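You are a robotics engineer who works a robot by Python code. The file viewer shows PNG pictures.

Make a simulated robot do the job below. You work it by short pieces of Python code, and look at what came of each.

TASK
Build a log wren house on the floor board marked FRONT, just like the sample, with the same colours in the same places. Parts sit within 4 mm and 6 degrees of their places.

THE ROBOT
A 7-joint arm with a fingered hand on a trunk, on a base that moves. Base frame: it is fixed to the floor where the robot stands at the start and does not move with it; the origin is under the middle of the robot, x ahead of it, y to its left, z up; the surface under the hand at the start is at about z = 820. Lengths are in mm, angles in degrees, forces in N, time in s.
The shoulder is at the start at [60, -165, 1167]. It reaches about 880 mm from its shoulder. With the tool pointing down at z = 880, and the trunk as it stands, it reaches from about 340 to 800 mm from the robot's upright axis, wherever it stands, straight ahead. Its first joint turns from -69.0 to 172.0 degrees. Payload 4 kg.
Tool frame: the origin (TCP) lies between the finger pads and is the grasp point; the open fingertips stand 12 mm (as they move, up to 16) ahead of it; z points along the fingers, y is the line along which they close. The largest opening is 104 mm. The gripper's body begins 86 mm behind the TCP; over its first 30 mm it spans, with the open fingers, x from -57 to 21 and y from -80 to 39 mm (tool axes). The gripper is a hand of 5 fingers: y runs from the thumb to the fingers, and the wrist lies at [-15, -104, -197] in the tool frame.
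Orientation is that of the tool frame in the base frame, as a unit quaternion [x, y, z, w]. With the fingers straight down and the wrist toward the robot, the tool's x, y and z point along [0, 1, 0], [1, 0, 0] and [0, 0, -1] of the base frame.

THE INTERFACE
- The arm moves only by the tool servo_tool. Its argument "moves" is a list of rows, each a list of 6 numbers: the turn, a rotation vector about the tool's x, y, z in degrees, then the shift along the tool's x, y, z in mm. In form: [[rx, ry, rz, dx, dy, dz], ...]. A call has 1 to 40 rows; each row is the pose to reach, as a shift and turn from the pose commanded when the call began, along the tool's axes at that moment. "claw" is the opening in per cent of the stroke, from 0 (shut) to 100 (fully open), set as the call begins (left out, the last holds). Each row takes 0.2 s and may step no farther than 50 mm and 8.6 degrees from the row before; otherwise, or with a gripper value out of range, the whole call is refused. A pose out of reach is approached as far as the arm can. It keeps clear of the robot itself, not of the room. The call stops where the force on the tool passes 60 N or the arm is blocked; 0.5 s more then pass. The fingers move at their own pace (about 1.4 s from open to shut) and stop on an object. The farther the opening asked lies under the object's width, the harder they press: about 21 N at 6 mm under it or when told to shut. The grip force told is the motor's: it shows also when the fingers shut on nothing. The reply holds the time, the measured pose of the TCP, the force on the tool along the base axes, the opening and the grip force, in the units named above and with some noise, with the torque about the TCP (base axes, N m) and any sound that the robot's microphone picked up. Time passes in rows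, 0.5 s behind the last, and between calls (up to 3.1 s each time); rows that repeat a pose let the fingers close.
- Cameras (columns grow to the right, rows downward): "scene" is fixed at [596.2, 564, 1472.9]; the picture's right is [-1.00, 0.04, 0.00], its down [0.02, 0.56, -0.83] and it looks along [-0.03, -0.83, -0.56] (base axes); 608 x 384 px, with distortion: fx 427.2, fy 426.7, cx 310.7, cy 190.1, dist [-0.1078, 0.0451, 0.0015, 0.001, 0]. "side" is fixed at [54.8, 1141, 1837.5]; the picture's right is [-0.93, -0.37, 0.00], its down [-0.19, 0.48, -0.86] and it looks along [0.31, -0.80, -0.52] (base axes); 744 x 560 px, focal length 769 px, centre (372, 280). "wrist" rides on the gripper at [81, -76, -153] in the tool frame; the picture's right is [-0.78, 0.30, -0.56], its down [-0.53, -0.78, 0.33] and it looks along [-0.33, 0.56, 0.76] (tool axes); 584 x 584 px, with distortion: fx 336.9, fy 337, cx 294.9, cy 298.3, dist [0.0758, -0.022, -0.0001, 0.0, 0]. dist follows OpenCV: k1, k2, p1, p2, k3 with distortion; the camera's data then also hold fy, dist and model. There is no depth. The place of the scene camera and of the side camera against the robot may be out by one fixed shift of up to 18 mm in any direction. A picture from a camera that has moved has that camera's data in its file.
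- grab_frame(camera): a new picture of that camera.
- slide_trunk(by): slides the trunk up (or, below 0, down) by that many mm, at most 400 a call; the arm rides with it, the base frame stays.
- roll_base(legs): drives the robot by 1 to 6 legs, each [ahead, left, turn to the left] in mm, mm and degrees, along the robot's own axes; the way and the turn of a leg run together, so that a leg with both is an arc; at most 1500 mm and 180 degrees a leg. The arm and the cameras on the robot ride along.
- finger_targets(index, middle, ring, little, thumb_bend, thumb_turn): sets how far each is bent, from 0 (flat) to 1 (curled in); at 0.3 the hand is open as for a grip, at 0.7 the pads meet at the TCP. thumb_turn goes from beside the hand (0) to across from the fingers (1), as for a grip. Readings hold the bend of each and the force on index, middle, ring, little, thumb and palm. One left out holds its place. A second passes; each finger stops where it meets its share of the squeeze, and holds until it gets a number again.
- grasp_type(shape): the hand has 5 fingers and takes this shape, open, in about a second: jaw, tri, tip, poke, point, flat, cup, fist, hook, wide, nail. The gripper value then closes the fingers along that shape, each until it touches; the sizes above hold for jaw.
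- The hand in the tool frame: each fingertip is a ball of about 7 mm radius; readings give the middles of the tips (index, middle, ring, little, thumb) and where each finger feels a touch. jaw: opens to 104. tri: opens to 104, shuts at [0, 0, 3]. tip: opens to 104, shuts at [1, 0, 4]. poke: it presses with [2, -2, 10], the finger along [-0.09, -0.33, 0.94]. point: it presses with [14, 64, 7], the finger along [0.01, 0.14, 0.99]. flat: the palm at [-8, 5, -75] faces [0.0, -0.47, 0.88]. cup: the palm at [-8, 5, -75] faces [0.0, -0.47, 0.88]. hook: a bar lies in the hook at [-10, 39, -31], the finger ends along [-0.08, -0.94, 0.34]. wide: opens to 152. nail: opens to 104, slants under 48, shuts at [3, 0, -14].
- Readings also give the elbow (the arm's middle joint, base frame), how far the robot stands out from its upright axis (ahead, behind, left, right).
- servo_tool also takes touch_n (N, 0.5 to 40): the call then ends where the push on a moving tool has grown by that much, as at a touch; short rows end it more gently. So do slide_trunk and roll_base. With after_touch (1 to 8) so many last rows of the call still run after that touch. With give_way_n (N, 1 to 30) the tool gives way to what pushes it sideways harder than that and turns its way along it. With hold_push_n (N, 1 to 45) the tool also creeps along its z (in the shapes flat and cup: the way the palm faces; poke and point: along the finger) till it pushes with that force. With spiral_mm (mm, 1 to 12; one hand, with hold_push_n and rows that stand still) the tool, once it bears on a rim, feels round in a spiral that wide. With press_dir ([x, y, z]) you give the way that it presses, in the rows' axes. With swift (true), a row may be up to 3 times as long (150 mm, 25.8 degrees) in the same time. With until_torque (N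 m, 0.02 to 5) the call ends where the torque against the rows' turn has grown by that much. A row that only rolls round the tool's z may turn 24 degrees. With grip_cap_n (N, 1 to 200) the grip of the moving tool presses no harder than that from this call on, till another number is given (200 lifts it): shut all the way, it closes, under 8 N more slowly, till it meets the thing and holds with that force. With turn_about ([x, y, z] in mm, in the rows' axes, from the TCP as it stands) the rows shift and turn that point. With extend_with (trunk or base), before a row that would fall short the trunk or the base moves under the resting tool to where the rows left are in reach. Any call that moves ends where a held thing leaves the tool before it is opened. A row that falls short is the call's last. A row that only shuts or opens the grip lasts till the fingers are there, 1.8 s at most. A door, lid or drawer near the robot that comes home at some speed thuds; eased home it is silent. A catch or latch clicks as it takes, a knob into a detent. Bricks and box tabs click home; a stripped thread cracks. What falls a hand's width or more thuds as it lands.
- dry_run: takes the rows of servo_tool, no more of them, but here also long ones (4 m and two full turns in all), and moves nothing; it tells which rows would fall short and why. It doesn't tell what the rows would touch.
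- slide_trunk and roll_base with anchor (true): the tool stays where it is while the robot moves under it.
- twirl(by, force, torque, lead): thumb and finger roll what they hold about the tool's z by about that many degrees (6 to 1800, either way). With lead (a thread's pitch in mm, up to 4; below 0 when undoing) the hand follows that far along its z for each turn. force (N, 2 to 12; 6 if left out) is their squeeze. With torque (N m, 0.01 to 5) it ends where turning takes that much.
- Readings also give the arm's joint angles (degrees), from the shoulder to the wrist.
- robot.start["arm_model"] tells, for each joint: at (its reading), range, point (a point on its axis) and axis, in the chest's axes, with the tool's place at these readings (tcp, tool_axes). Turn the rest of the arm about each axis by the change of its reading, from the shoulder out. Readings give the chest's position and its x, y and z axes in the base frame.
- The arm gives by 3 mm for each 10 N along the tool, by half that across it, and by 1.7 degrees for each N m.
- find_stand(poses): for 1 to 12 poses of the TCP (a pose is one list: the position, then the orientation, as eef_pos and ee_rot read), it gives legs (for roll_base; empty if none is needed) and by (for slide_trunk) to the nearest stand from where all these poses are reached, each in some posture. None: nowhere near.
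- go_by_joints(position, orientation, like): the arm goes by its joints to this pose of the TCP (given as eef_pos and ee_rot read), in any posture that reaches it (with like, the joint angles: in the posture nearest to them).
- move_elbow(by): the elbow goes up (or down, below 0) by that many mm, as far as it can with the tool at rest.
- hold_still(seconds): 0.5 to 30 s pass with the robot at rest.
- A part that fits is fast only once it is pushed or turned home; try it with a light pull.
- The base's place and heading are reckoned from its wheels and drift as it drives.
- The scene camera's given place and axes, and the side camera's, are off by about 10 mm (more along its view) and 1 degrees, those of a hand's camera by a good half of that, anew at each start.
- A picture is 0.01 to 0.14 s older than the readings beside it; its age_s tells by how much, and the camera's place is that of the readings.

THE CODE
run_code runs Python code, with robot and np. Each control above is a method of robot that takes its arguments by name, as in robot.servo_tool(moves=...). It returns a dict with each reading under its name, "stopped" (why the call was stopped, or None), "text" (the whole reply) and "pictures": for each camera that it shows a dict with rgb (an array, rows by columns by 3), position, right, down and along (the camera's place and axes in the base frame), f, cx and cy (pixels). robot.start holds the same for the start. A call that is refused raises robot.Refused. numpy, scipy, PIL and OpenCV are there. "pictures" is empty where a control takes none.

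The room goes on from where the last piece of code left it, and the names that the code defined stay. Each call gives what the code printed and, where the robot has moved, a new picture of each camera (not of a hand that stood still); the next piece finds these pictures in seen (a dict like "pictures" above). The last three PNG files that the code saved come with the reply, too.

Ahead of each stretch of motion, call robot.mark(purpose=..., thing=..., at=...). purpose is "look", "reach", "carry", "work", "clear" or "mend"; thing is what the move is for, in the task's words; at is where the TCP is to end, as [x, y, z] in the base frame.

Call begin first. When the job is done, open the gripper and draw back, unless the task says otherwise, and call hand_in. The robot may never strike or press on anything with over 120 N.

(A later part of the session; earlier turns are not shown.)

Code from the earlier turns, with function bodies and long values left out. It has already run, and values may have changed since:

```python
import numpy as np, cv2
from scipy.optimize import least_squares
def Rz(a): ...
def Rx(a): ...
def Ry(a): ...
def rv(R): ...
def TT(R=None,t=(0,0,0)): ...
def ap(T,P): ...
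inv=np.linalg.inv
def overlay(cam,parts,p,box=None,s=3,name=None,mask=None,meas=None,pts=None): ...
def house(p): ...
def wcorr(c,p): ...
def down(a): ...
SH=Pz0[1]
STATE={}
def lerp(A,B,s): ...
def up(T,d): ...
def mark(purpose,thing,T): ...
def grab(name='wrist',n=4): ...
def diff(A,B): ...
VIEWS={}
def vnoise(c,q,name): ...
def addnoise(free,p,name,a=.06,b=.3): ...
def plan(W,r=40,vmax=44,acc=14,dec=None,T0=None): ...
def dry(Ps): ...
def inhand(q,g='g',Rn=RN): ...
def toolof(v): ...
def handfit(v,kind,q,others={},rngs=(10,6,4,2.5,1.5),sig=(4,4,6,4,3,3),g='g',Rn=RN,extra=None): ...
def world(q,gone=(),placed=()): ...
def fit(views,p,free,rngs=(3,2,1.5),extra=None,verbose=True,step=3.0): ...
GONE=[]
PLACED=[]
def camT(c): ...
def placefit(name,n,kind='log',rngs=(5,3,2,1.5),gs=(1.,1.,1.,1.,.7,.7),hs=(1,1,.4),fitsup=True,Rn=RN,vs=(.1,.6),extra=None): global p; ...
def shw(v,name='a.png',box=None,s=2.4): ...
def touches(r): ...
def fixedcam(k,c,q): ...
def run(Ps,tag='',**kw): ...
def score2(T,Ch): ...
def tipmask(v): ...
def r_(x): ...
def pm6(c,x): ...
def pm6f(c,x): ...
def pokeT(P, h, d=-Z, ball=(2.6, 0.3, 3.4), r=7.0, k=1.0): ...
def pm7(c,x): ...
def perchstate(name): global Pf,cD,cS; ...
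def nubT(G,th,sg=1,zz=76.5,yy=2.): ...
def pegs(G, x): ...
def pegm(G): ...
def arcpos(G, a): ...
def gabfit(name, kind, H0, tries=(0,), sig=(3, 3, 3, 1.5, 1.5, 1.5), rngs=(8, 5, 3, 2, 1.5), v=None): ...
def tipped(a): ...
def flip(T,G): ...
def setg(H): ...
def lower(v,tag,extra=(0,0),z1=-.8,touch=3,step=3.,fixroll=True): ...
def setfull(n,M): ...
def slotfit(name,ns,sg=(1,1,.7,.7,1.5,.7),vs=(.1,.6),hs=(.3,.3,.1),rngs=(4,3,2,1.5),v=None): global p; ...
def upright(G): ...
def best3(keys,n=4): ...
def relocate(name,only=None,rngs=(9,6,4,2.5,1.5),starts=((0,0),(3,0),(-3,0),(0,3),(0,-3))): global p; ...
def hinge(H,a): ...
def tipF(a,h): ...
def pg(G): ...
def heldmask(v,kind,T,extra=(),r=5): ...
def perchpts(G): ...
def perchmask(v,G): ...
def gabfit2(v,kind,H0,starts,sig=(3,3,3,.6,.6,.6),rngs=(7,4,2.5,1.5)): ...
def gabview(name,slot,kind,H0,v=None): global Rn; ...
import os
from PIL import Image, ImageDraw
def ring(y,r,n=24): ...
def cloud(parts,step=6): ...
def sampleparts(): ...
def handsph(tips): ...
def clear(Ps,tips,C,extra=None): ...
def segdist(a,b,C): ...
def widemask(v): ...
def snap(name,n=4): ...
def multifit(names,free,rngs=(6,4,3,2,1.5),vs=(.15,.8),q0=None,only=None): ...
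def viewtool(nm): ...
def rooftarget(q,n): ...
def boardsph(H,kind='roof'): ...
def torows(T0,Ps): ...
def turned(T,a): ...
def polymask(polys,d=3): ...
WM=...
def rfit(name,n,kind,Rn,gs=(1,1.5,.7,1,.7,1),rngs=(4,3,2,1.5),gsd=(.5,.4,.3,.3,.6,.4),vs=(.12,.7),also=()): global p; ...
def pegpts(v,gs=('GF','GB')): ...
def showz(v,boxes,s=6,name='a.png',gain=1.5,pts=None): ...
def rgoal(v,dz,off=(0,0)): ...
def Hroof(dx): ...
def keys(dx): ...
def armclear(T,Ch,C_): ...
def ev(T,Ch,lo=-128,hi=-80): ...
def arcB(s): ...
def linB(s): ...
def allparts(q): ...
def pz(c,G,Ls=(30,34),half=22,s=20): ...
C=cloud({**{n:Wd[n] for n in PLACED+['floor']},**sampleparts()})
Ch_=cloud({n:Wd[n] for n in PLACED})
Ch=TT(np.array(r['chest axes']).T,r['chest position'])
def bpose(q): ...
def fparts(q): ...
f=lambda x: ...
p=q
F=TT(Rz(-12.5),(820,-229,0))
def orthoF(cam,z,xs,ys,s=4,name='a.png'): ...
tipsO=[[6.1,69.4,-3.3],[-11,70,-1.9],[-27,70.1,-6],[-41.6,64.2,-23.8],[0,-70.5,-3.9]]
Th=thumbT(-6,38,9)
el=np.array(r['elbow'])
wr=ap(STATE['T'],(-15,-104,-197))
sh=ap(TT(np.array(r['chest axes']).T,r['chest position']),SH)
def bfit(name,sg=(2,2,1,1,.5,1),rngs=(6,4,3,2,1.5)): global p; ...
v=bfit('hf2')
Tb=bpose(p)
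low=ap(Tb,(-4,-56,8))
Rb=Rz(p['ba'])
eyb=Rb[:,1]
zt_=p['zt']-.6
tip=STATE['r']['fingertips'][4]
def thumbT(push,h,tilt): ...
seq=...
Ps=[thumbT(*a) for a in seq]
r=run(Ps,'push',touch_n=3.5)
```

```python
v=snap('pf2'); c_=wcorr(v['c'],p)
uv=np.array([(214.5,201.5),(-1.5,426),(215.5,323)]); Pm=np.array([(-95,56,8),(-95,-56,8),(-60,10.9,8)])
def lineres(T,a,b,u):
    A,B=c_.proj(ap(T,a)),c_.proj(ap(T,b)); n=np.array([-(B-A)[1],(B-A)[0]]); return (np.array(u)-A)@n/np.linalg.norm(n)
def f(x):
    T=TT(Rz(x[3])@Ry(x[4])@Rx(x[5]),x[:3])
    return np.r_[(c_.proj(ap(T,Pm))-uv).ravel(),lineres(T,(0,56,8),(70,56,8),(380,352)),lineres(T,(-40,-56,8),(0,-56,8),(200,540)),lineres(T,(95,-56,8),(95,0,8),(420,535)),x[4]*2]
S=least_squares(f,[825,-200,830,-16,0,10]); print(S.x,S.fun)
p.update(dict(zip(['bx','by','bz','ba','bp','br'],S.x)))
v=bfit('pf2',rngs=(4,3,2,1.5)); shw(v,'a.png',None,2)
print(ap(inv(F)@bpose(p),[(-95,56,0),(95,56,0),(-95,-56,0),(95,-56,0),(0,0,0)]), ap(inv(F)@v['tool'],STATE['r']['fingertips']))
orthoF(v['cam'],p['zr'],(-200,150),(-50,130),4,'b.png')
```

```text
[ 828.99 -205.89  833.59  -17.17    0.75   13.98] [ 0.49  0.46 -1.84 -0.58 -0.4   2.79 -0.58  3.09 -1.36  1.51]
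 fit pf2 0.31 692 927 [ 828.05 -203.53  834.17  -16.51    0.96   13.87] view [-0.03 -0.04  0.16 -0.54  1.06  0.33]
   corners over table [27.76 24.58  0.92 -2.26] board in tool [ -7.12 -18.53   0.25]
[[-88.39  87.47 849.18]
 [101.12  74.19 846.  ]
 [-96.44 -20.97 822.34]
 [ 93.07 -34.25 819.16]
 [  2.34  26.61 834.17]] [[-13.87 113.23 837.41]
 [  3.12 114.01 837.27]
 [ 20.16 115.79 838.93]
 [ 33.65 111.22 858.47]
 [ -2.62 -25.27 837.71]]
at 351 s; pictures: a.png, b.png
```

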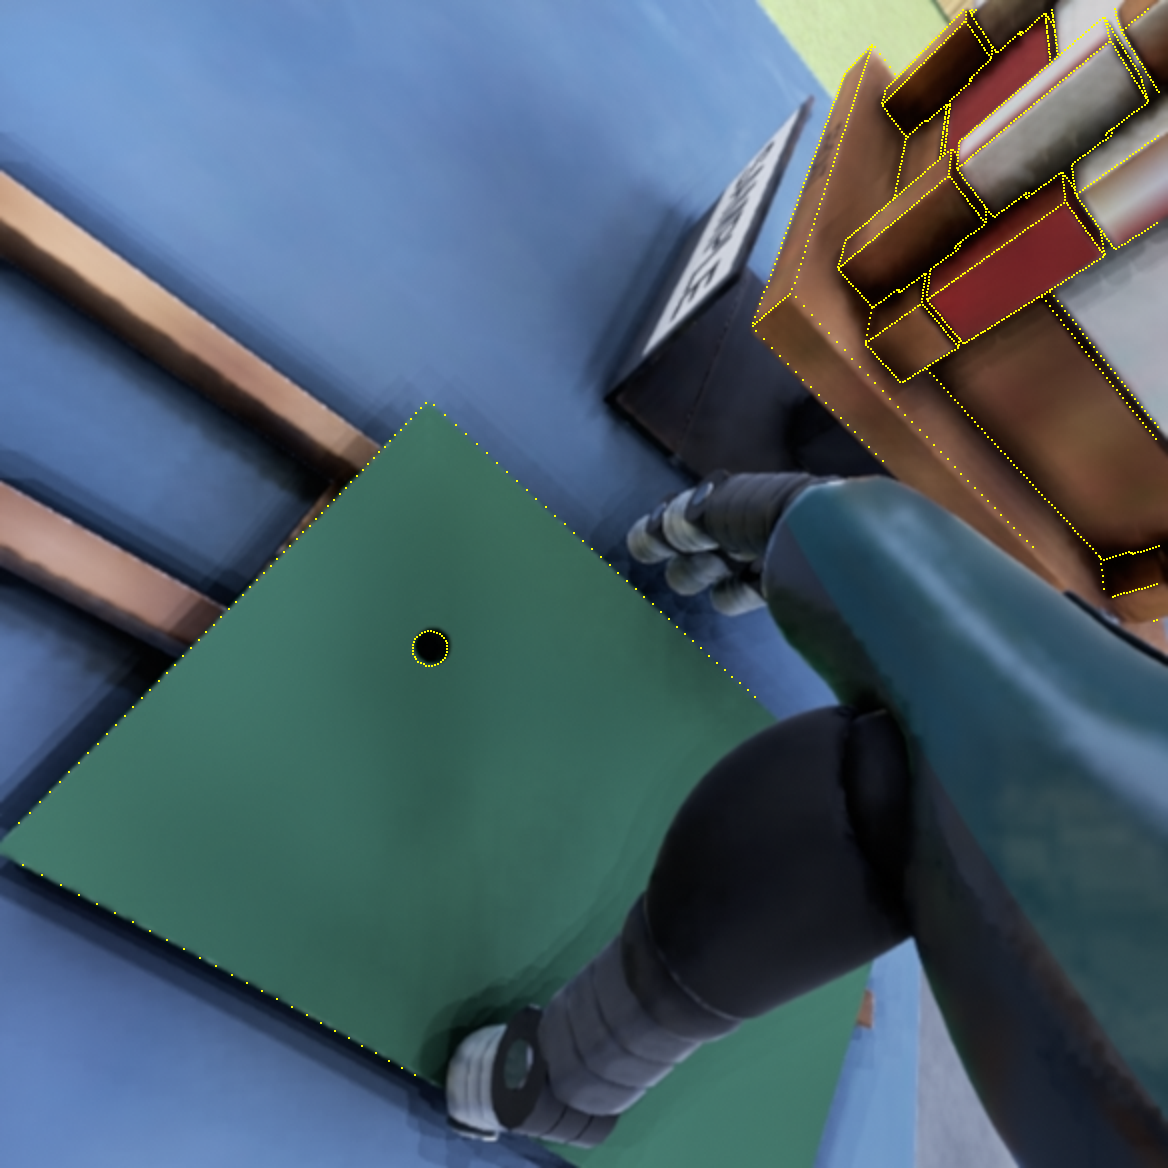

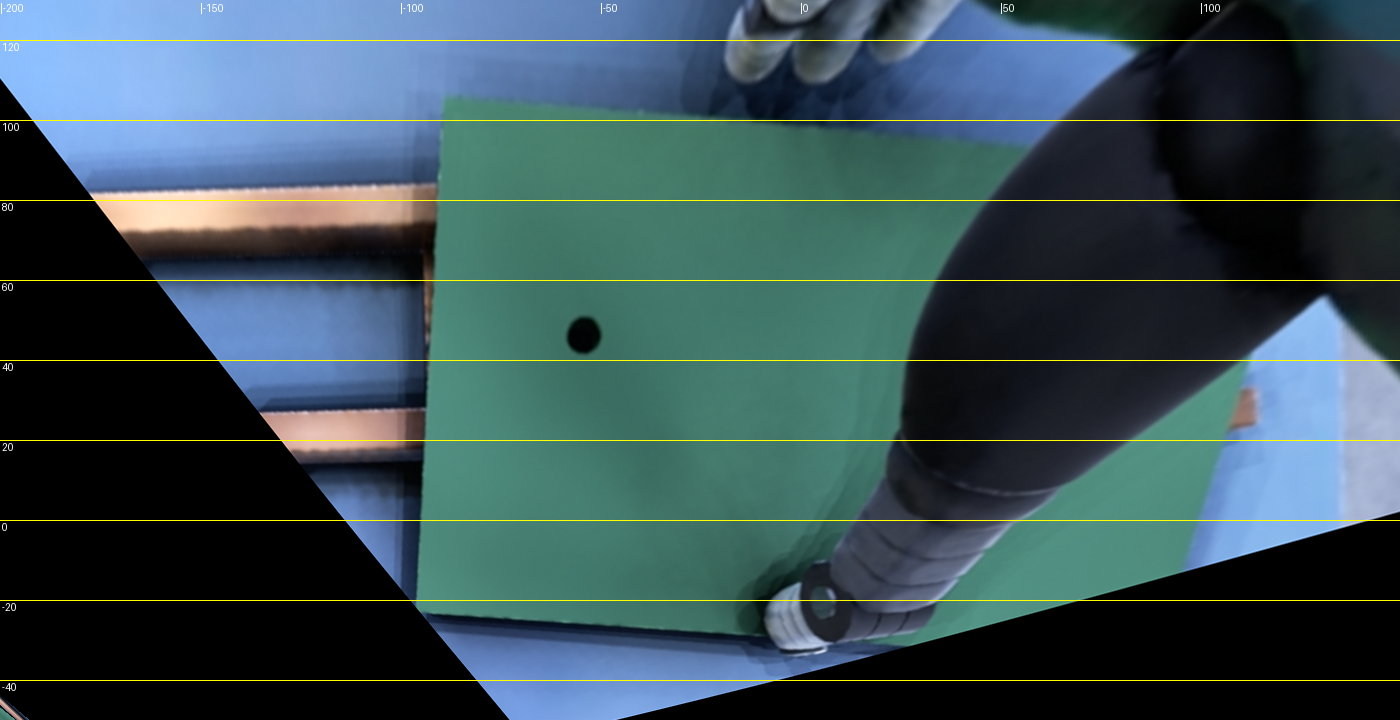

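```python
tip=[-.1,-69.5,-4.]
def thumbF(x,y,z,yaw=-10.4):
    R=Rz(yaw)@down(90); P=ap(F,(x,y,z)); return STATE['cmd']@inv(v['tool'])@TT(R,P-R@np.array(tip,float))
seq=[(-2.5,-26,841),(-2,-27.5,845.5),(-1,-31,850),(1,-37,848.5),(3,-40.5,843),(3.5,-40,837.8),(3.5,-35,837.3,-11),(3.5,-28,837.3,-12),(3.5,-23,837.3,-13)]
Ps=[thumbF(*a) for a in seq]; print(dry(Ps).splitlines()[0], clear([v['tool']@inv(STATE['cmd'])@P for P in Ps],tipsO,C))
r=run(Ps,'level',touch_n=3.5); print(touches(r),r['fingertips'])
P_=ap(F,(2.5,41,833.4)); p.update(bx=P_[0],by=P_[1],bz=833.4,ba=-16,bp=0,br=0)
v=snap('lf2'); overlay(wcorr(v['c'],p),fparts(p),p,None,2,'a.png',mask=v['mask'])
```

```text
every row is in reach [28 29 32 38 43 43 38 32 28]
[level] t=354.0 pos=[835.5, -185.2, 832.6] F=[0.1, -0.1, -0.6] gap=124.1 grip=0.0 ff=[0.0, 0.1, 0.0, 0.1, 0.2, 0.1] q=[66, 38, -90, 41, 130, -55, -84] stop=None
     ['touch: [-, -, -, -, [-1.1, -60.9, -7.5]]', "joints allow a turn about the tool's z of: [30.0, -10.0]"]
     meas-cmd [ 0.12 -3.38  0.31] [ 0.19 -0.06  0.13]
[None, None, None, None, [-1.1, -60.9, -7.5]] [[6.1, 68.6, -2.9], [-10.9, 68.8, -2.7], [-28.0, 70.0, -4.3], [-43.0, 65.5, -24.8], [-0.4, -70.2, -3.4]]
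at 354 s; pictures: scene, wrist, side, a.png
```

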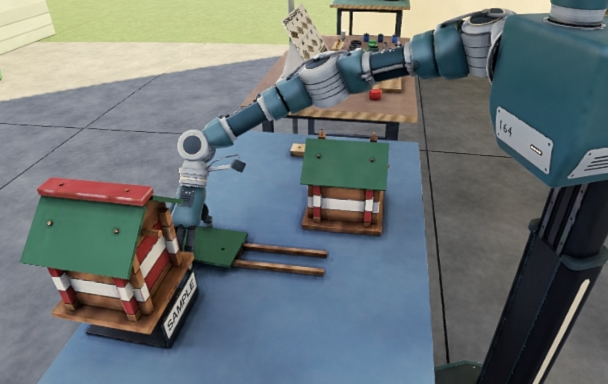

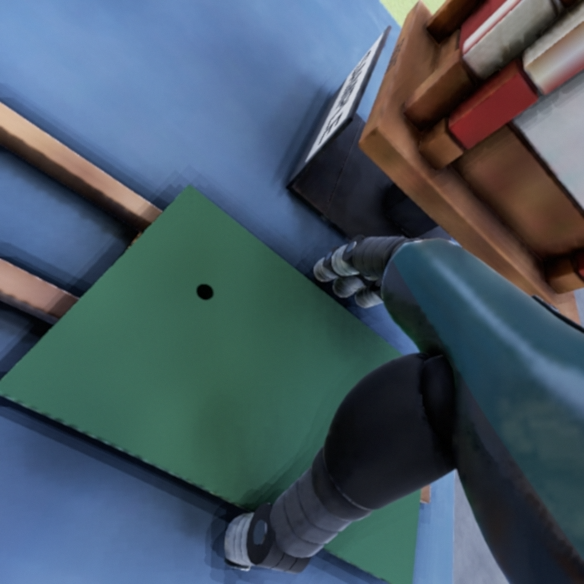

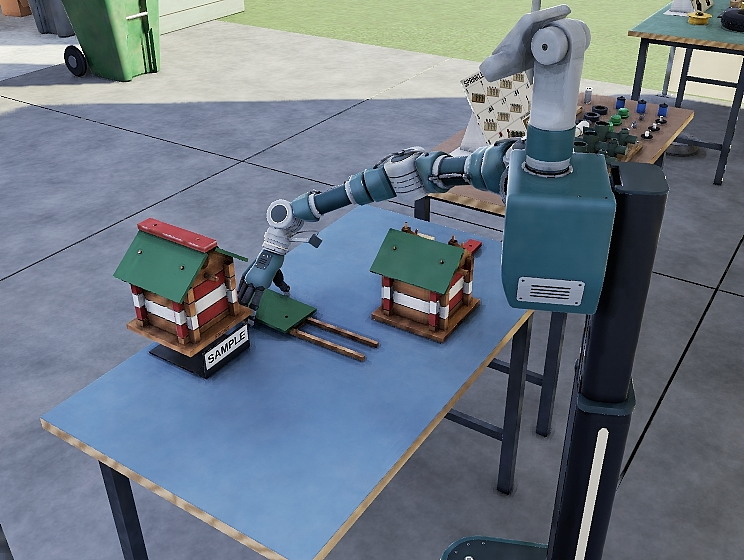

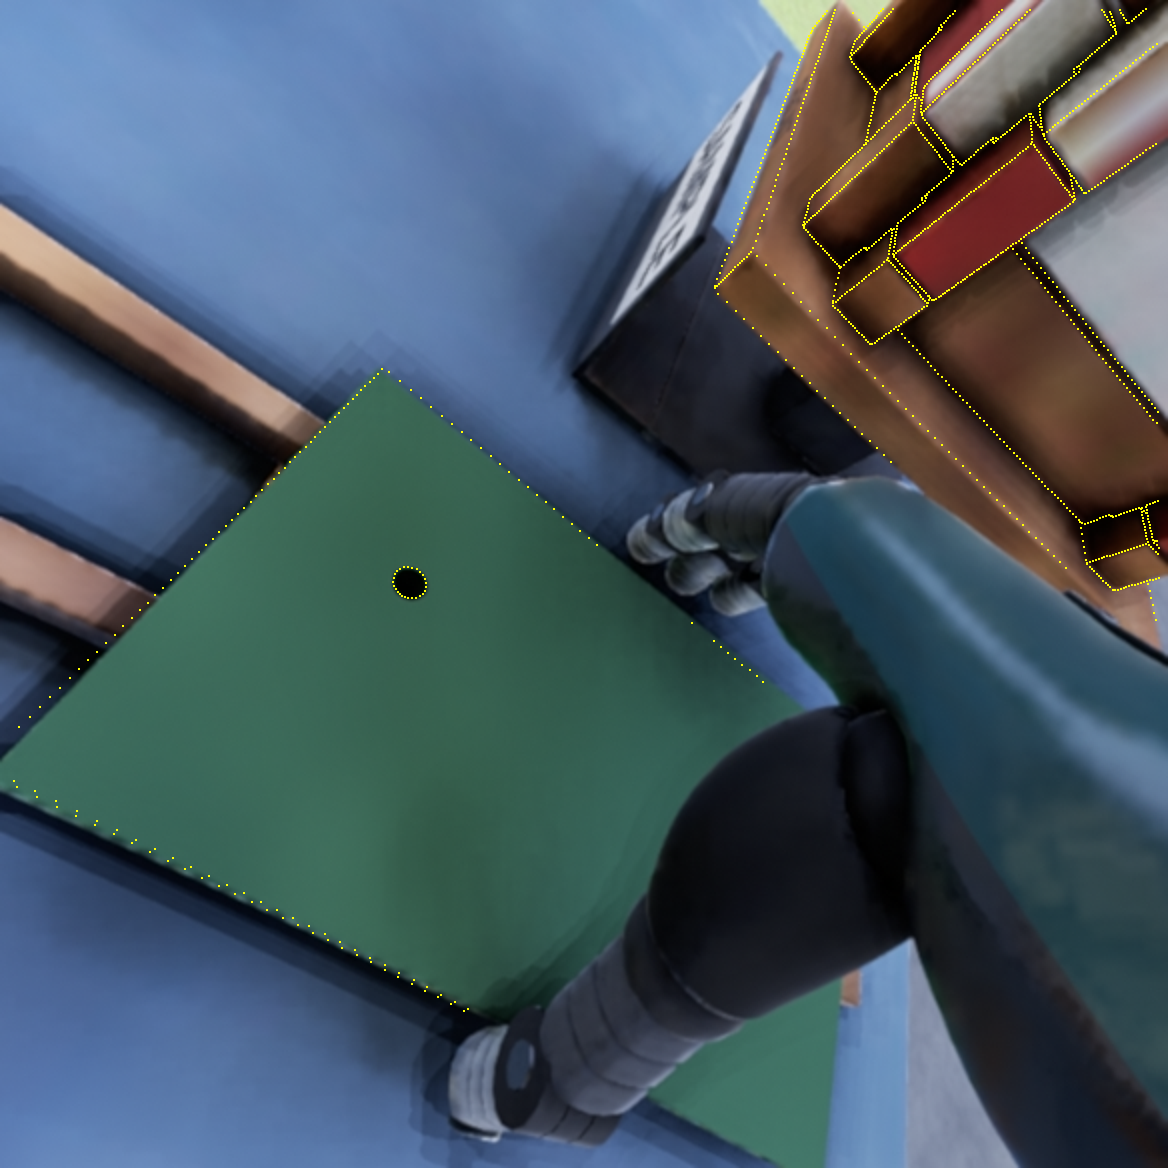

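```python
v=bfit('lf2',sg=(2,2,.5,2,.3,.3)); Tb=bpose(p); print(ap(inv(F)@Tb,[(-6,56,0),(28,56,0)]))
Tg=Tb@TT(down(90),(-5,-.8,2.6)); print(diff(Tg,v['tool']))
G=STATE['cmd']@inv(v['tool'])@Tg
if v['cam'] is not None and abs(p['br'])<1.5:
    r=run([lerp(STATE['cmd'],G,.6),G],'centre',claw=118/152*100)
    v=bfit('cf2',sg=(.7,.7,.4,.5,.2,.2),rngs=(4,3,2,1.5)); Tg=bpose(p)@TT(down(90),(-5,-.8,2.6)); print(diff(Tg,v['tool']))
    G=STATE['cmd']@inv(v['tool'])@Tg
    r=run([G,G,G,G],'close ro2',claw=0,grip_cap_n=11); print(r['fingertips'],r['finger_gap'],r['bend'],touches(r))
    v=bfit('gf2',sg=(1,1,.4,1,.3,.3)); shw(v,'a.png',None,2)
```

```text
fit lf2 0.32 609 847 [ 831.58 -188.92  833.56  -14.74    0.03    0.06] view [-0.04 -0.01  0.01 -0.3   0.22 -0.38]
   corners over table [12.26 12.15 12.14 12.03] board in tool [ 2.36 -4.85 -0.88]
[[ -1.17  97.83 833.62]
 [ 32.8   96.5  833.6 ]]
(array([-8.4 , -3.73,  3.49]), array([ 0.01, -0.09, -2.17]))
[centre] t=355.7 pos=[824.6, -187.9, 835.8] F=[0.1, -0.1, -0.3] gap=114.1 grip=0.7 ff=[0.5, 0.0, 0.3, 0.0, 0.5, 0.0] q=[66, 42, -91, 48, 128, -52, -80] stop=None
     ['touch: [[4.8, 56.2, -4.9], -, -, -, [0.0, -56.0, -4.8]]', "joints allow a turn about the tool's z of: [30.0, -20.0]"]
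     meas-cmd [-2.37 -2.4   0.  ] [ 0.35 -0.45 -0.01]
 fit cf2 0.35 682 935 [ 828.79 -189.02  833.55  -16.01    0.04    0.04] view [-0.01 -0.13  0.16  0.42  0.64 -0.01]
   corners over table [12.26 12.12 12.17 12.03] board in tool [-1.95  0.25  2.67]
(array([-3.07,  0.36, -0.07]), array([-0.14,  0.2 , -1.22]))
[close ro2] t=356.8 pos=[822.8, -190.4, 836.8] F=[0.7, -0.1, 3.1] gap=111.1 grip=11.4 ff=[8.1, 2.7, 2.6, 0.1, 14.0, 0.0] q=[67, 43, -91, 50, 128, -50, -77] stop=None
     ['mean force: [0.72, -0.31, 3.06]', 'touch: [[6.8, 56.6, -4.1], [-10.6, 56.6, 2.5], [-27.9, 56.8, -2.2], -, [0.0, -55.0, -2.8]]', "joints allow a turn about the tool's z of: [30.0, -20.0]"]
     meas-cmd [-1.1  -5.26  1.06] [ 0.08 -0.25 -0.19]
[[6.0, 62.5, 0.0], [-11.3, 61.3, 1.9], [-27.5, 62.2, -0.4], [-43.2, 55.1, -17.6], [0.3, -61.0, 1.1]] 111.1 [0.29, 0.28, 0.29, 0.33, 0.37, 0.97] [[6.8, 56.6, -4.1], [-10.6, 56.6, 2.5], [-27.9, 56.8, -2.2], None, [0.0, -55.0, -2.8]]
 fit gf2 0.33 675 935 [ 826.29 -188.47  833.64  -17.06    0.1     0.13] view [ 0.05 -0.12  0.11  0.15  1.41  0.23]
   corners over table [12.52 12.19 12.27 11.94] board in tool [-2.47  1.24  3.37]
at 357 s; pictures: scene, wrist, side, a.png
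```

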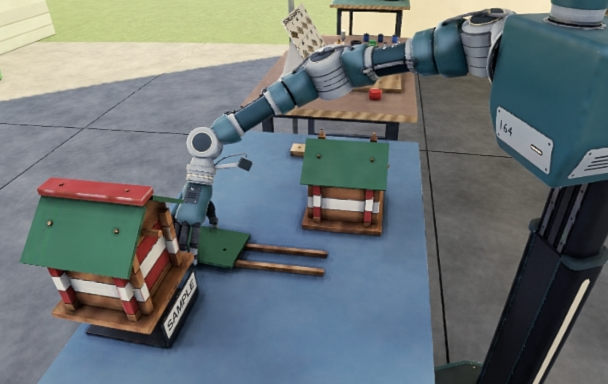

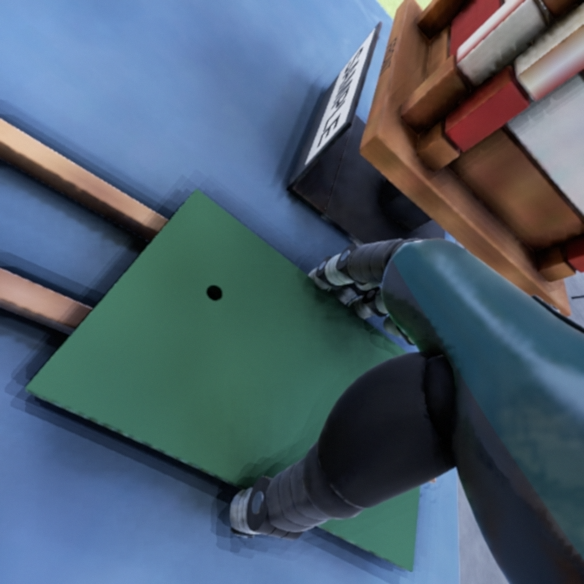

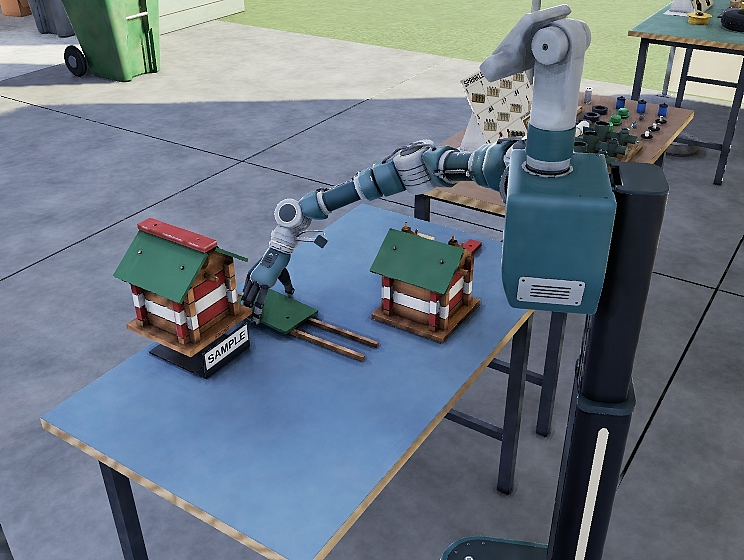

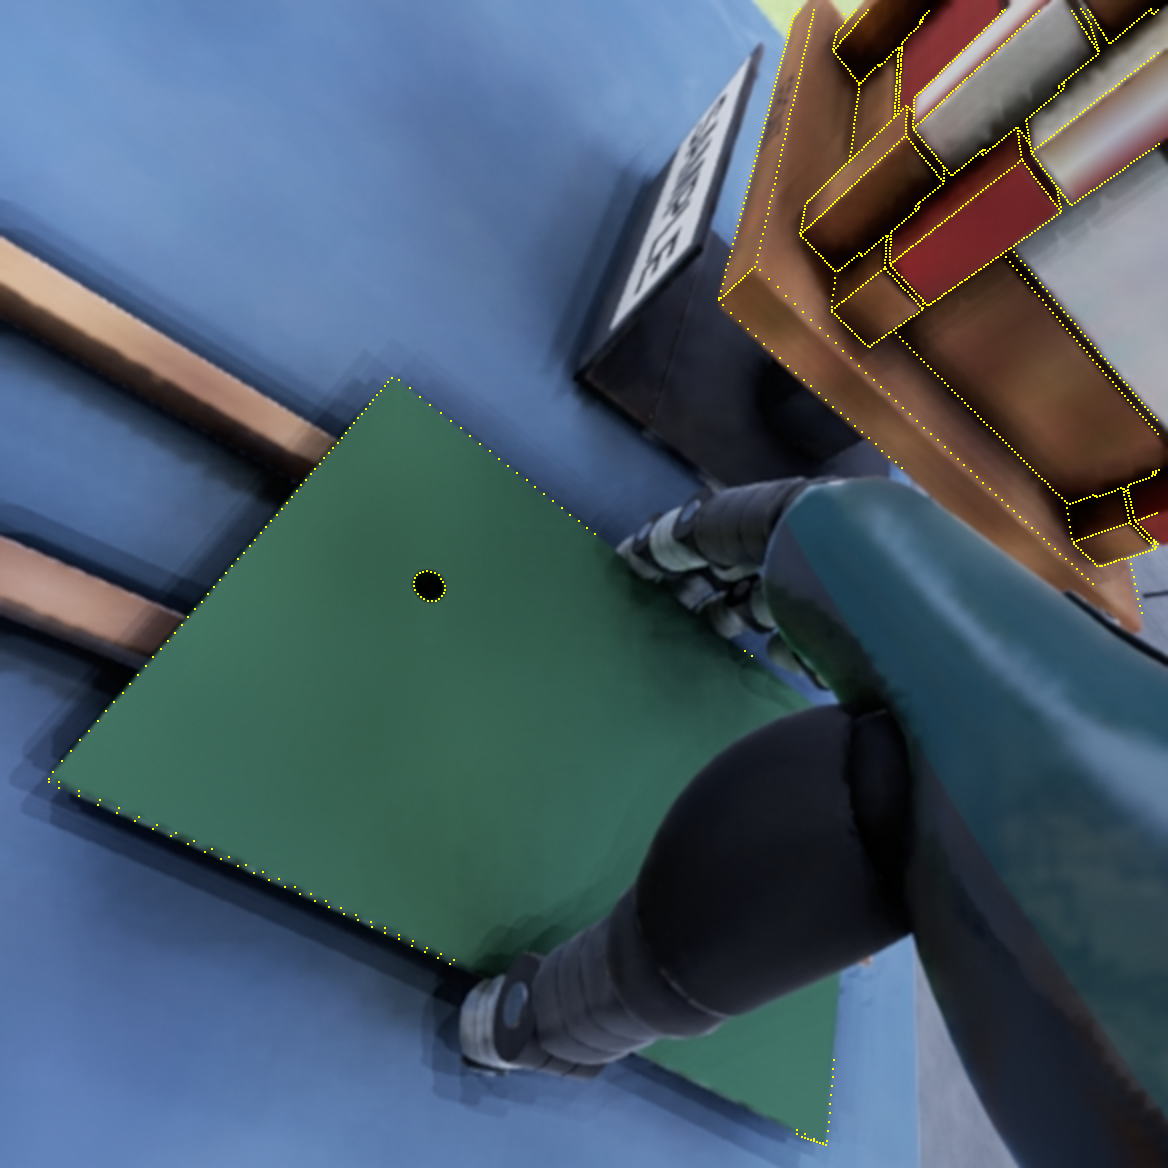

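```python
H=inv(v['tool'])@bpose(p); GONE.append('ro2'); Rn=setg(H); Hs=house(p); ex,ey=Hs[:3,0],Hs[:3,1]
Tt,sp=rooftarget(p,'RR'); Tw=Hs@Tt; Tf=Tw@inv(H); nrm=Tw[:3,2]
mark('carry','second roof board',Tf)
T0=STATE['cmd']; r=run([up(T0,3),up(T0,10),up(T0,-ey*1+[0,0,17]),up(T0,-ey*3+[0,0,21])],'lift'); print(touches(r),r['fingertips'])
for i in range(2):
    v=snap('lift%d'%i); v['mask']=WM; p,sd=handfit(v,'roof',p,rngs=(5,4,3,2,1.5),sig=(2,3,1.5,2,1.5,2),Rn=Rn); print(np.array([p[f'g{j}'] for j in range(6)]),sd['inl'],sd['n'],round(sd['med'],2))
```

```text
[lift] t=358.0 pos=[822.6, -191.0, 856.1] F=[-0.2, 0.4, -0.4] gap=107.9 grip=10.9 ff=[5.8, 1.7, 1.4, 0.0, 8.8, 0.1] q=[69, 45, -91, 54, 126, -51, -74] stop=None
     ['touch: [[6.2, 55.9, -1.9], [-10.7, 55.2, 2.2], [-26.9, 54.0, -2.2], -, [-1.2, -56.6, -2.5]]', "joints allow a turn about the tool's z of: [30.0, -30.0]"]
     meas-cmd [-0.71 -2.92 -0.64] [ 0.1  -0.13 -0.19]
[[6.2, 55.9, -1.9], [-10.7, 55.2, 2.2], [-26.9, 54.0, -2.2], None, [-1.2, -56.6, -2.5]] [[6.5, 60.4, 1.5], [-11.1, 60.9, 1.7], [-27.4, 59.5, 0.5], [-43.2, 55.1, -17.6], [-2.1, -63.1, -0.2]]
[ 0.15 -3.26 -0.34 -3.29 -0.48  4.73] 147 157 0.11
[ 0.08 -3.33 -0.33 -3.28 -0.47  4.78] 147 158 0.1
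at 358 s; pictures: scene, wrist, side
```

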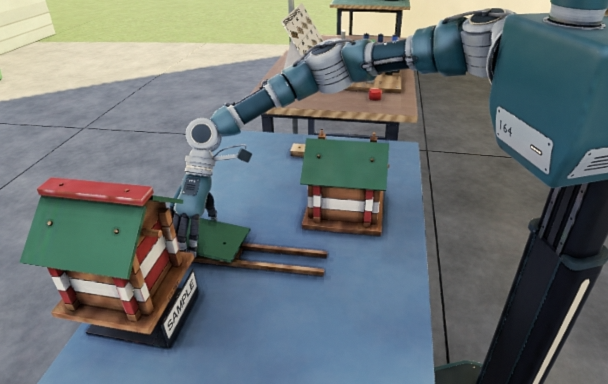

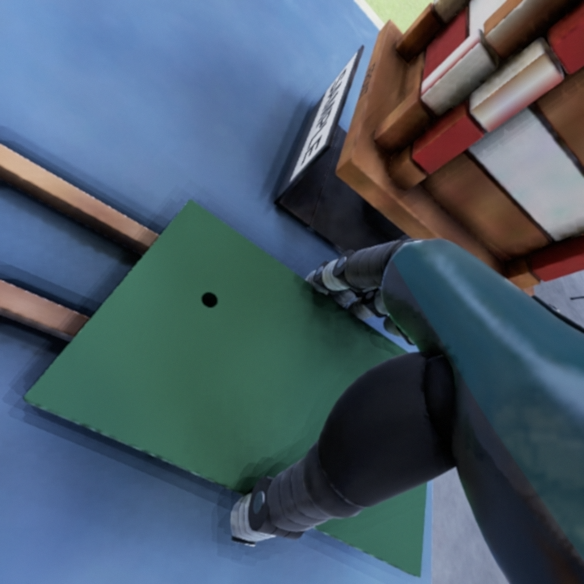

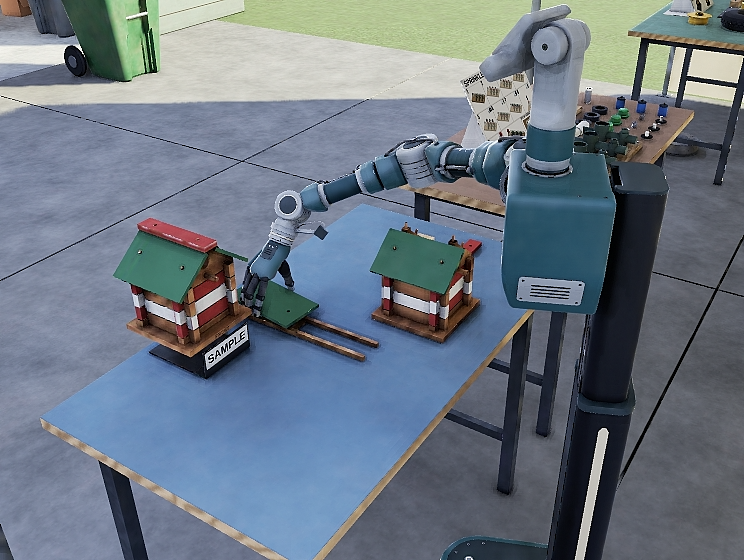

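```python
g_old=np.array([p[f'g{j}'] for j in range(6)])
v=snap('lift2',8); v['mask']=WM; p,sd=handfit(v,'roof',p,rngs=(4,3,2,1.5),sig=(2,3,1.5,2,1.5,2),Rn=Rn); g_new=np.array([p[f'g{j}'] for j in range(6)]); print(g_new,g_new-g_old,sd['inl'],sd['n'])
H=inhand(p,'g',Rn); Tf=Tw@inv(H); T0=STATE['cmd']
M1=TT(lerp(T0,Tf,.12)[:3,:3],ap(Hs,(262,92,200))); M2=TT(lerp(T0,Tf,.5)[:3,:3],ap(Hs,(112,-70,284))); Ap=up(Tf,nrm*85); Th=up(Tf,nrm*32)
Ps=plan([M1,M2,Ap,Th],r=[70,70,40],vmax=30,acc=6,dec=7); d=dry(Ps); print(len(Ps),d.splitlines()[0]); c0_=clear(Ps,STATE['r']['fingertips'],C,boardsph(H)); print(c0_)
print([round(score2(T,Ch)[0]) for T in Ps])
if abs(g_new-g_old)[5]<.4 and abs(g_new-g_old)[1]<1 and d.startswith('every row') and c0_[3:-3].min()>28:
    r=run(Ps,'carry ro2'); print(touches(r),r['elbow'])
    if not r['stopped']:
        v=snap('hRR'); v['mask']=WM; Rn=setg(H); p,sd=handfit(v,'roof',p,rngs=(6,4,3,2,1.5),sig=(2,3,1.5,2,1.5,2),Rn=Rn); print(np.array([p[f'g{j}'] for j in range(6)]),sd['inl'],sd['n'])
        v=placefit('hRR','RR','roof',Rn=Rn,fitsup=False,rngs=(6,4,3,2,1.5),gs=(.5,.5,.5,.5,.5,.5),hs=(1.5,1.5,.3)); shw(v,'a.png',None,2)
```

```text
[ 0.08 -3.34 -0.33 -3.28 -0.47  4.79] [ 0.   -0.01 -0.    0.    0.    0.01] 146 158
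25 every row is in reach
[36 41 49 61 76 90 84 78 69 56 42 34 37 38 44 58 68 74 71 68 66 50 33 22 18]
[41, 42, 45, 49, 52, 51, 49, 47, 45, 42, 40, 40, 36, 34, 24, 26, 26, 24, 21, 19, 16, 17, 18, 19, 20]
[carry ro2] t=364.1 pos=[468.5, -402.5, 1012.7] F=[0.4, 0.2, -0.5] gap=100.0 grip=11.0 ff=[7.4, 2.2, 3.3, 0.0, 13.1, 0.0] q=[101, 118, -124, 93, 158, -86, -111] stop=None
     ['touch: [[7.1, 56.2, -1.8], [-10.6, 56.5, 2.2], [-27.6, 55.5, -0.4], -, [1.9, -56.4, -1.4]]', "joints allow a turn about the tool's z of: [170.0, -90.0]"]
     meas-cmd [-2.2  -3.92 -1.57] [ 0.1  -0.25 -0.27]
[[7.1, 56.2, -1.8], [-10.6, 56.5, 2.2], [-27.6, 55.5, -0.4], None, [1.9, -56.4, -1.4]] [167.7, -526.9, 1232.3]
[-0.59  1.97  1.37 -1.83  0.69  4.93] 139 153
 fit hRR: med 0.18 n 428 house-inl 0.62; g [-0.59  1.96  1.38 -1.83  0.69  4.94] house [ 488.9  -325.33  -11.34] view [-0.01  0.07 -0.01  0.07  0.17 -0.58]
   part - target (house frame): pos [ -2.69 -22.96  22.72] rot [ 0.55  2.23 -0.15]
at 364 s; pictures: scene, wrist, side, a.png
```

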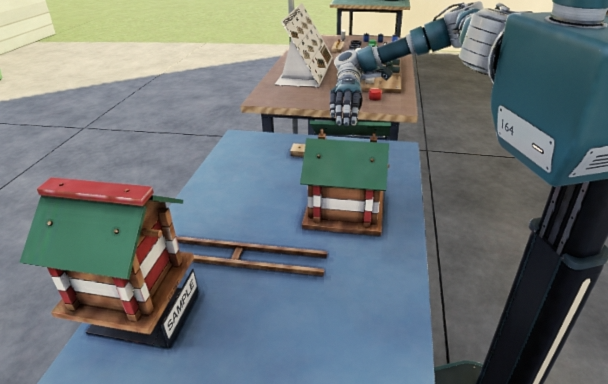

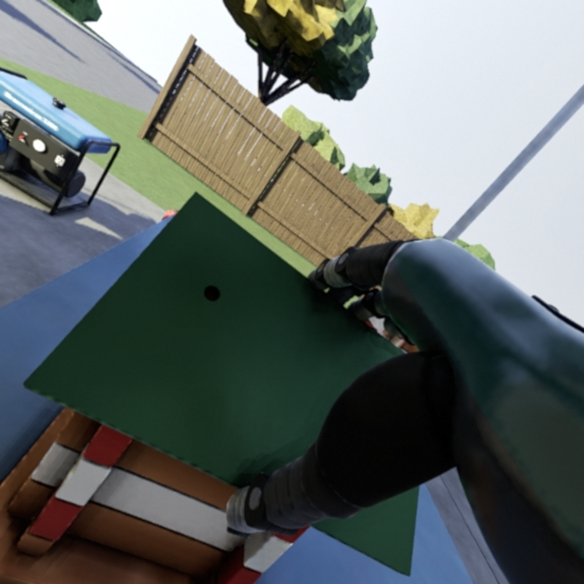

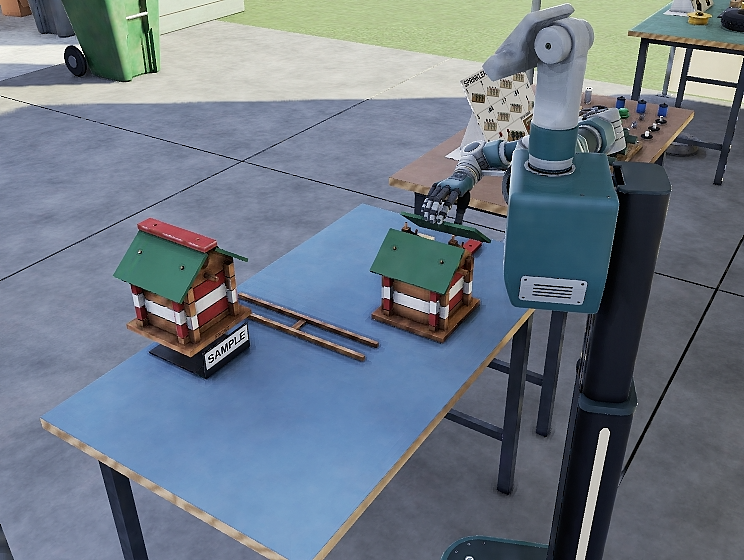

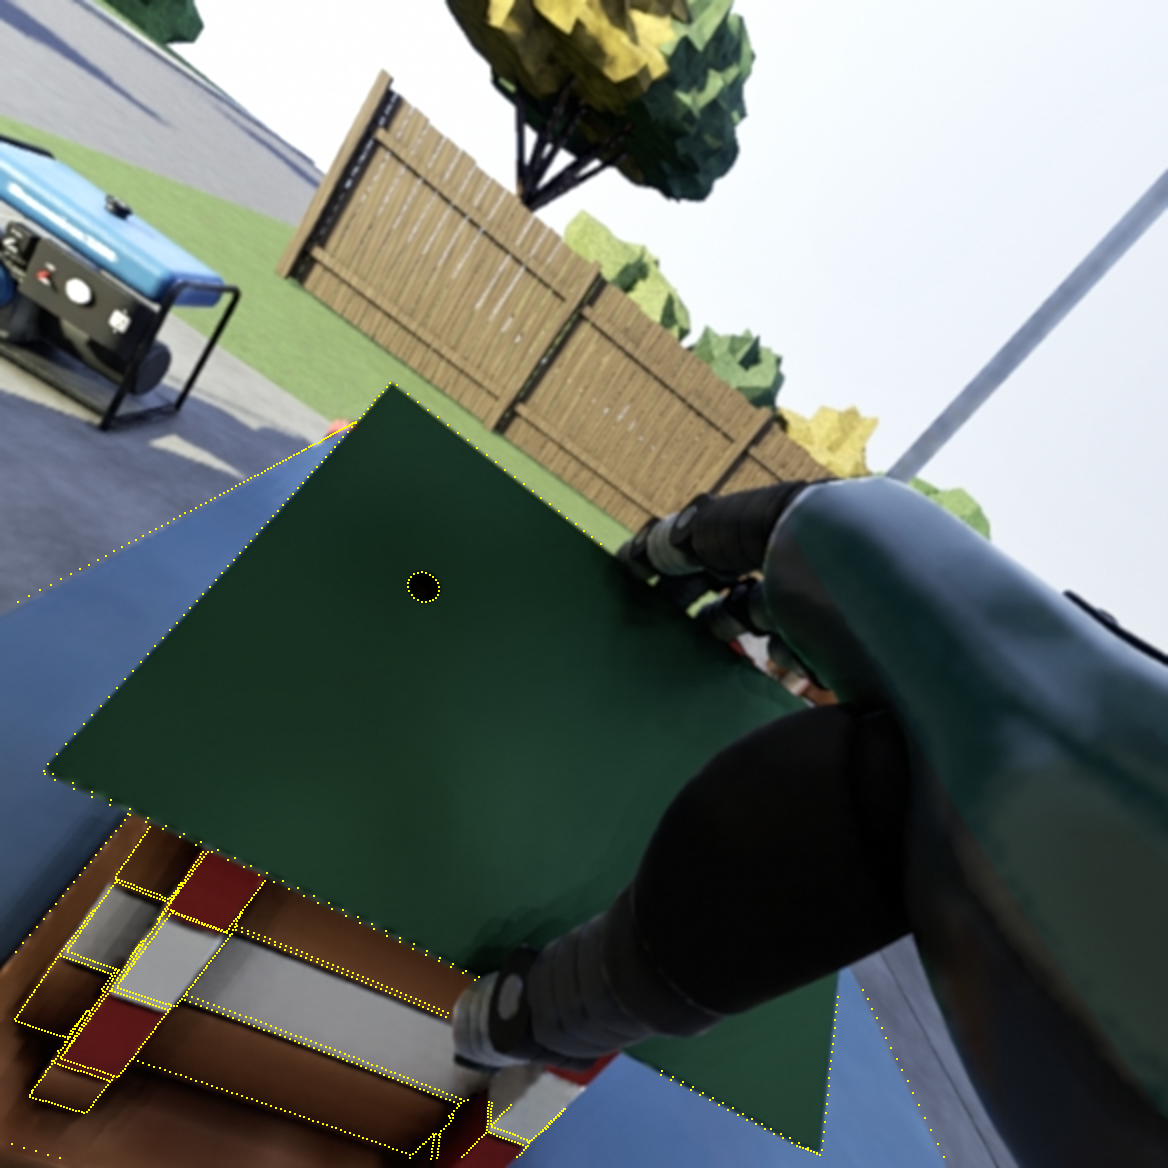

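```python
def fixedmask(c,T,tips,extra=()):
    m=np.zeros(np.asarray(c.img).shape[:2],np.uint8)
    for x,y,z,r in handsph(tips):
        P=ap(T,(x,y,z)); u=c.proj(P); rad=(r+2)*c.fx/((P-c.t)@c.R)[2]; cv2.circle(m,tuple(np.round(u).astype(int)),int(np.ceil(rad)),1,-1)
    for P in extra: cv2.fillPoly(m,[np.array(P,np.int32)],1)
    return m>0
CHEST=[(503,150),(620,150),(620,320),(503,320)]
def jfit(name,n,kind,Rn,gs=(.7,1,.5,.7,.5,.7),rngs=(3,2.5,2,1.5),hs=(.7,.7,.2),fx=True,free=()):
    global p
    v=VIEWS[name]; fr={}; addnoise(fr,p,name,.12,.8)
    for j in range(6): fr[f'g{j}']=(None,gs[j])
    for k,s in zip('xya',hs): fr['h'+k]=(None,s)
    for g in free:
        for k,s in zip('xyzrpa',(.3,.3,.2,.2,.4,.3)): fr[f'{g}_{k}']=(None,s)
    c0=wcorr(v['c'],p); X=inv(camT(c0))@toolof(v); cam=lambda q:vnoise(c0,q,name); tool=lambda q:camT(cam(q))@X
    def parts(q):
        d=world(q,GONE,PLACED); d.pop('table',None); d['held']=(kind,tool(q)@inhand(q,'g',Rn)); return d
    only=['floor','sillF','sillB','held']+PLACED
    V=[dict(cam=cam,parts=parts,mask=v['mask'],only=only)]
    if fx:
        for k in('scene','side'):
            if k not in v: v[k]=grab(k,8)
            ck=fixedcam(k,v[k].copy(),p); nm='F'+k
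            for j in range(6): p.setdefault(f'{nm}_{j}',0.); fr[f'{nm}_{j}']=(None,.15 if j<3 else 2.)
            V.append(dict(cam=(lambda q,ck=ck,nm=nm:vnoise(ck,q,nm)),parts=parts,mask=fixedmask(ck,v['T'],v['tips'],[CHEST] if k=='side' else ()),only=only))
    p,sd=fit(V,p,fr,rngs=rngs,verbose=False,step=2.)
    v.update(cam=cam(p),parts=parts(p),tool=tool(p),V=V); M=inv(house(p))@v['parts']['held'][1]; Tt,sp=rooftarget(p,n)
    if kind=='cap': Tt=min([Tt,Tt@TT(Rz(180))],key=lambda A:np.linalg.norm(rv(A[:3,:3]@M[:3,:3].T)))
    v.update(M=M,Tt=Tt); E=inv(Tt)@M; hy=0 if kind=='cap' else p['rh']
    print(f' fit {name}: med {sd["med"]:.2f} inl {sd["inl"]}/{sd["n"]} g',np.array([p[f"g{j}"] for j in range(6)]),'view',np.array([p[f'{name}_{j}'] for j in range(6)]),'house',np.array([p['hx'],p['hy'],p['ha']]))
    print('     peg spacing',round(sp,2),'| part in slot axes: pos',E[:3,3],'rot',rv(E[:3,:3]),'holes',[ap(E,(s,hy,0))-[s,hy,0] for s in(-60,60)])
    return v
def showfixed(v,name='b.png'):
    ims=[]
    for V_,bx,s in zip(v['V'][1:],[(290,105,400,240),(365,195,500,345)],(8,7)):
        overlay(V_['cam'](p),v['parts'],p,bx,s,'t.png',mask=V_['mask']); ims.append(Image.open('t.png').copy())
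    O=Image.new('RGB',(sum(i.width for i in ims),max(i.height for i in ims))); x=0
    for i in ims: O.paste(i,(x,0)); x+=i.width
    os.remove('t.png'); O.save(name)
pb=dict(p); v=jfit('hRR','RR','roof',Rn,fx=False); p=dict(pb); v=jfit('hRR','RR','roof',Rn); showfixed(v)
print(dry([rgoal(v,z) for z in(26,17,8,0)]))
```

```text
fit hRR: med 0.18 inl 379/488 g [-0.61  1.95  1.38 -1.83  0.7   4.95] view [-0.01  0.1  -0.01  0.15  0.19 -0.8 ] house [ 488.78 -325.47  -11.32]
     peg spacing 119.77 | part in slot axes: pos [-2.13 -3.43 30.73] rot [ 0.62  1.8  -1.6 ] holes [array([-1.78, -1.77, 32.74]), array([-1.88, -5.1 , 28.96])]
 fit hRR: med 0.26 inl 1238/1553 g [-0.65  1.97  1.37 -1.83  0.68  4.9 ] view [ 0.05  0.06 -0.01 -0.01 -0.2   0.03] house [ 488.86 -324.87  -11.27]
     peg spacing 119.77 | part in slot axes: pos [-2.19 -3.54 32.16] rot [ 0.73  1.77 -1.62] holes [array([-1.83, -1.86, 34.15]), array([-1.94, -5.23, 30.43])]
every row is in reach
fingertips at the last pose, as now bent (base frame): [[477.0, -329.0, 1026.0], [493.0, -332.0, 1024.0], [510.0, -336.0, 1025.0], [522.0, -353.0, 1037.0], [467.0, -426.0, 951.0]]
at 364 s; pictures: scene, wrist, side, b.png
```

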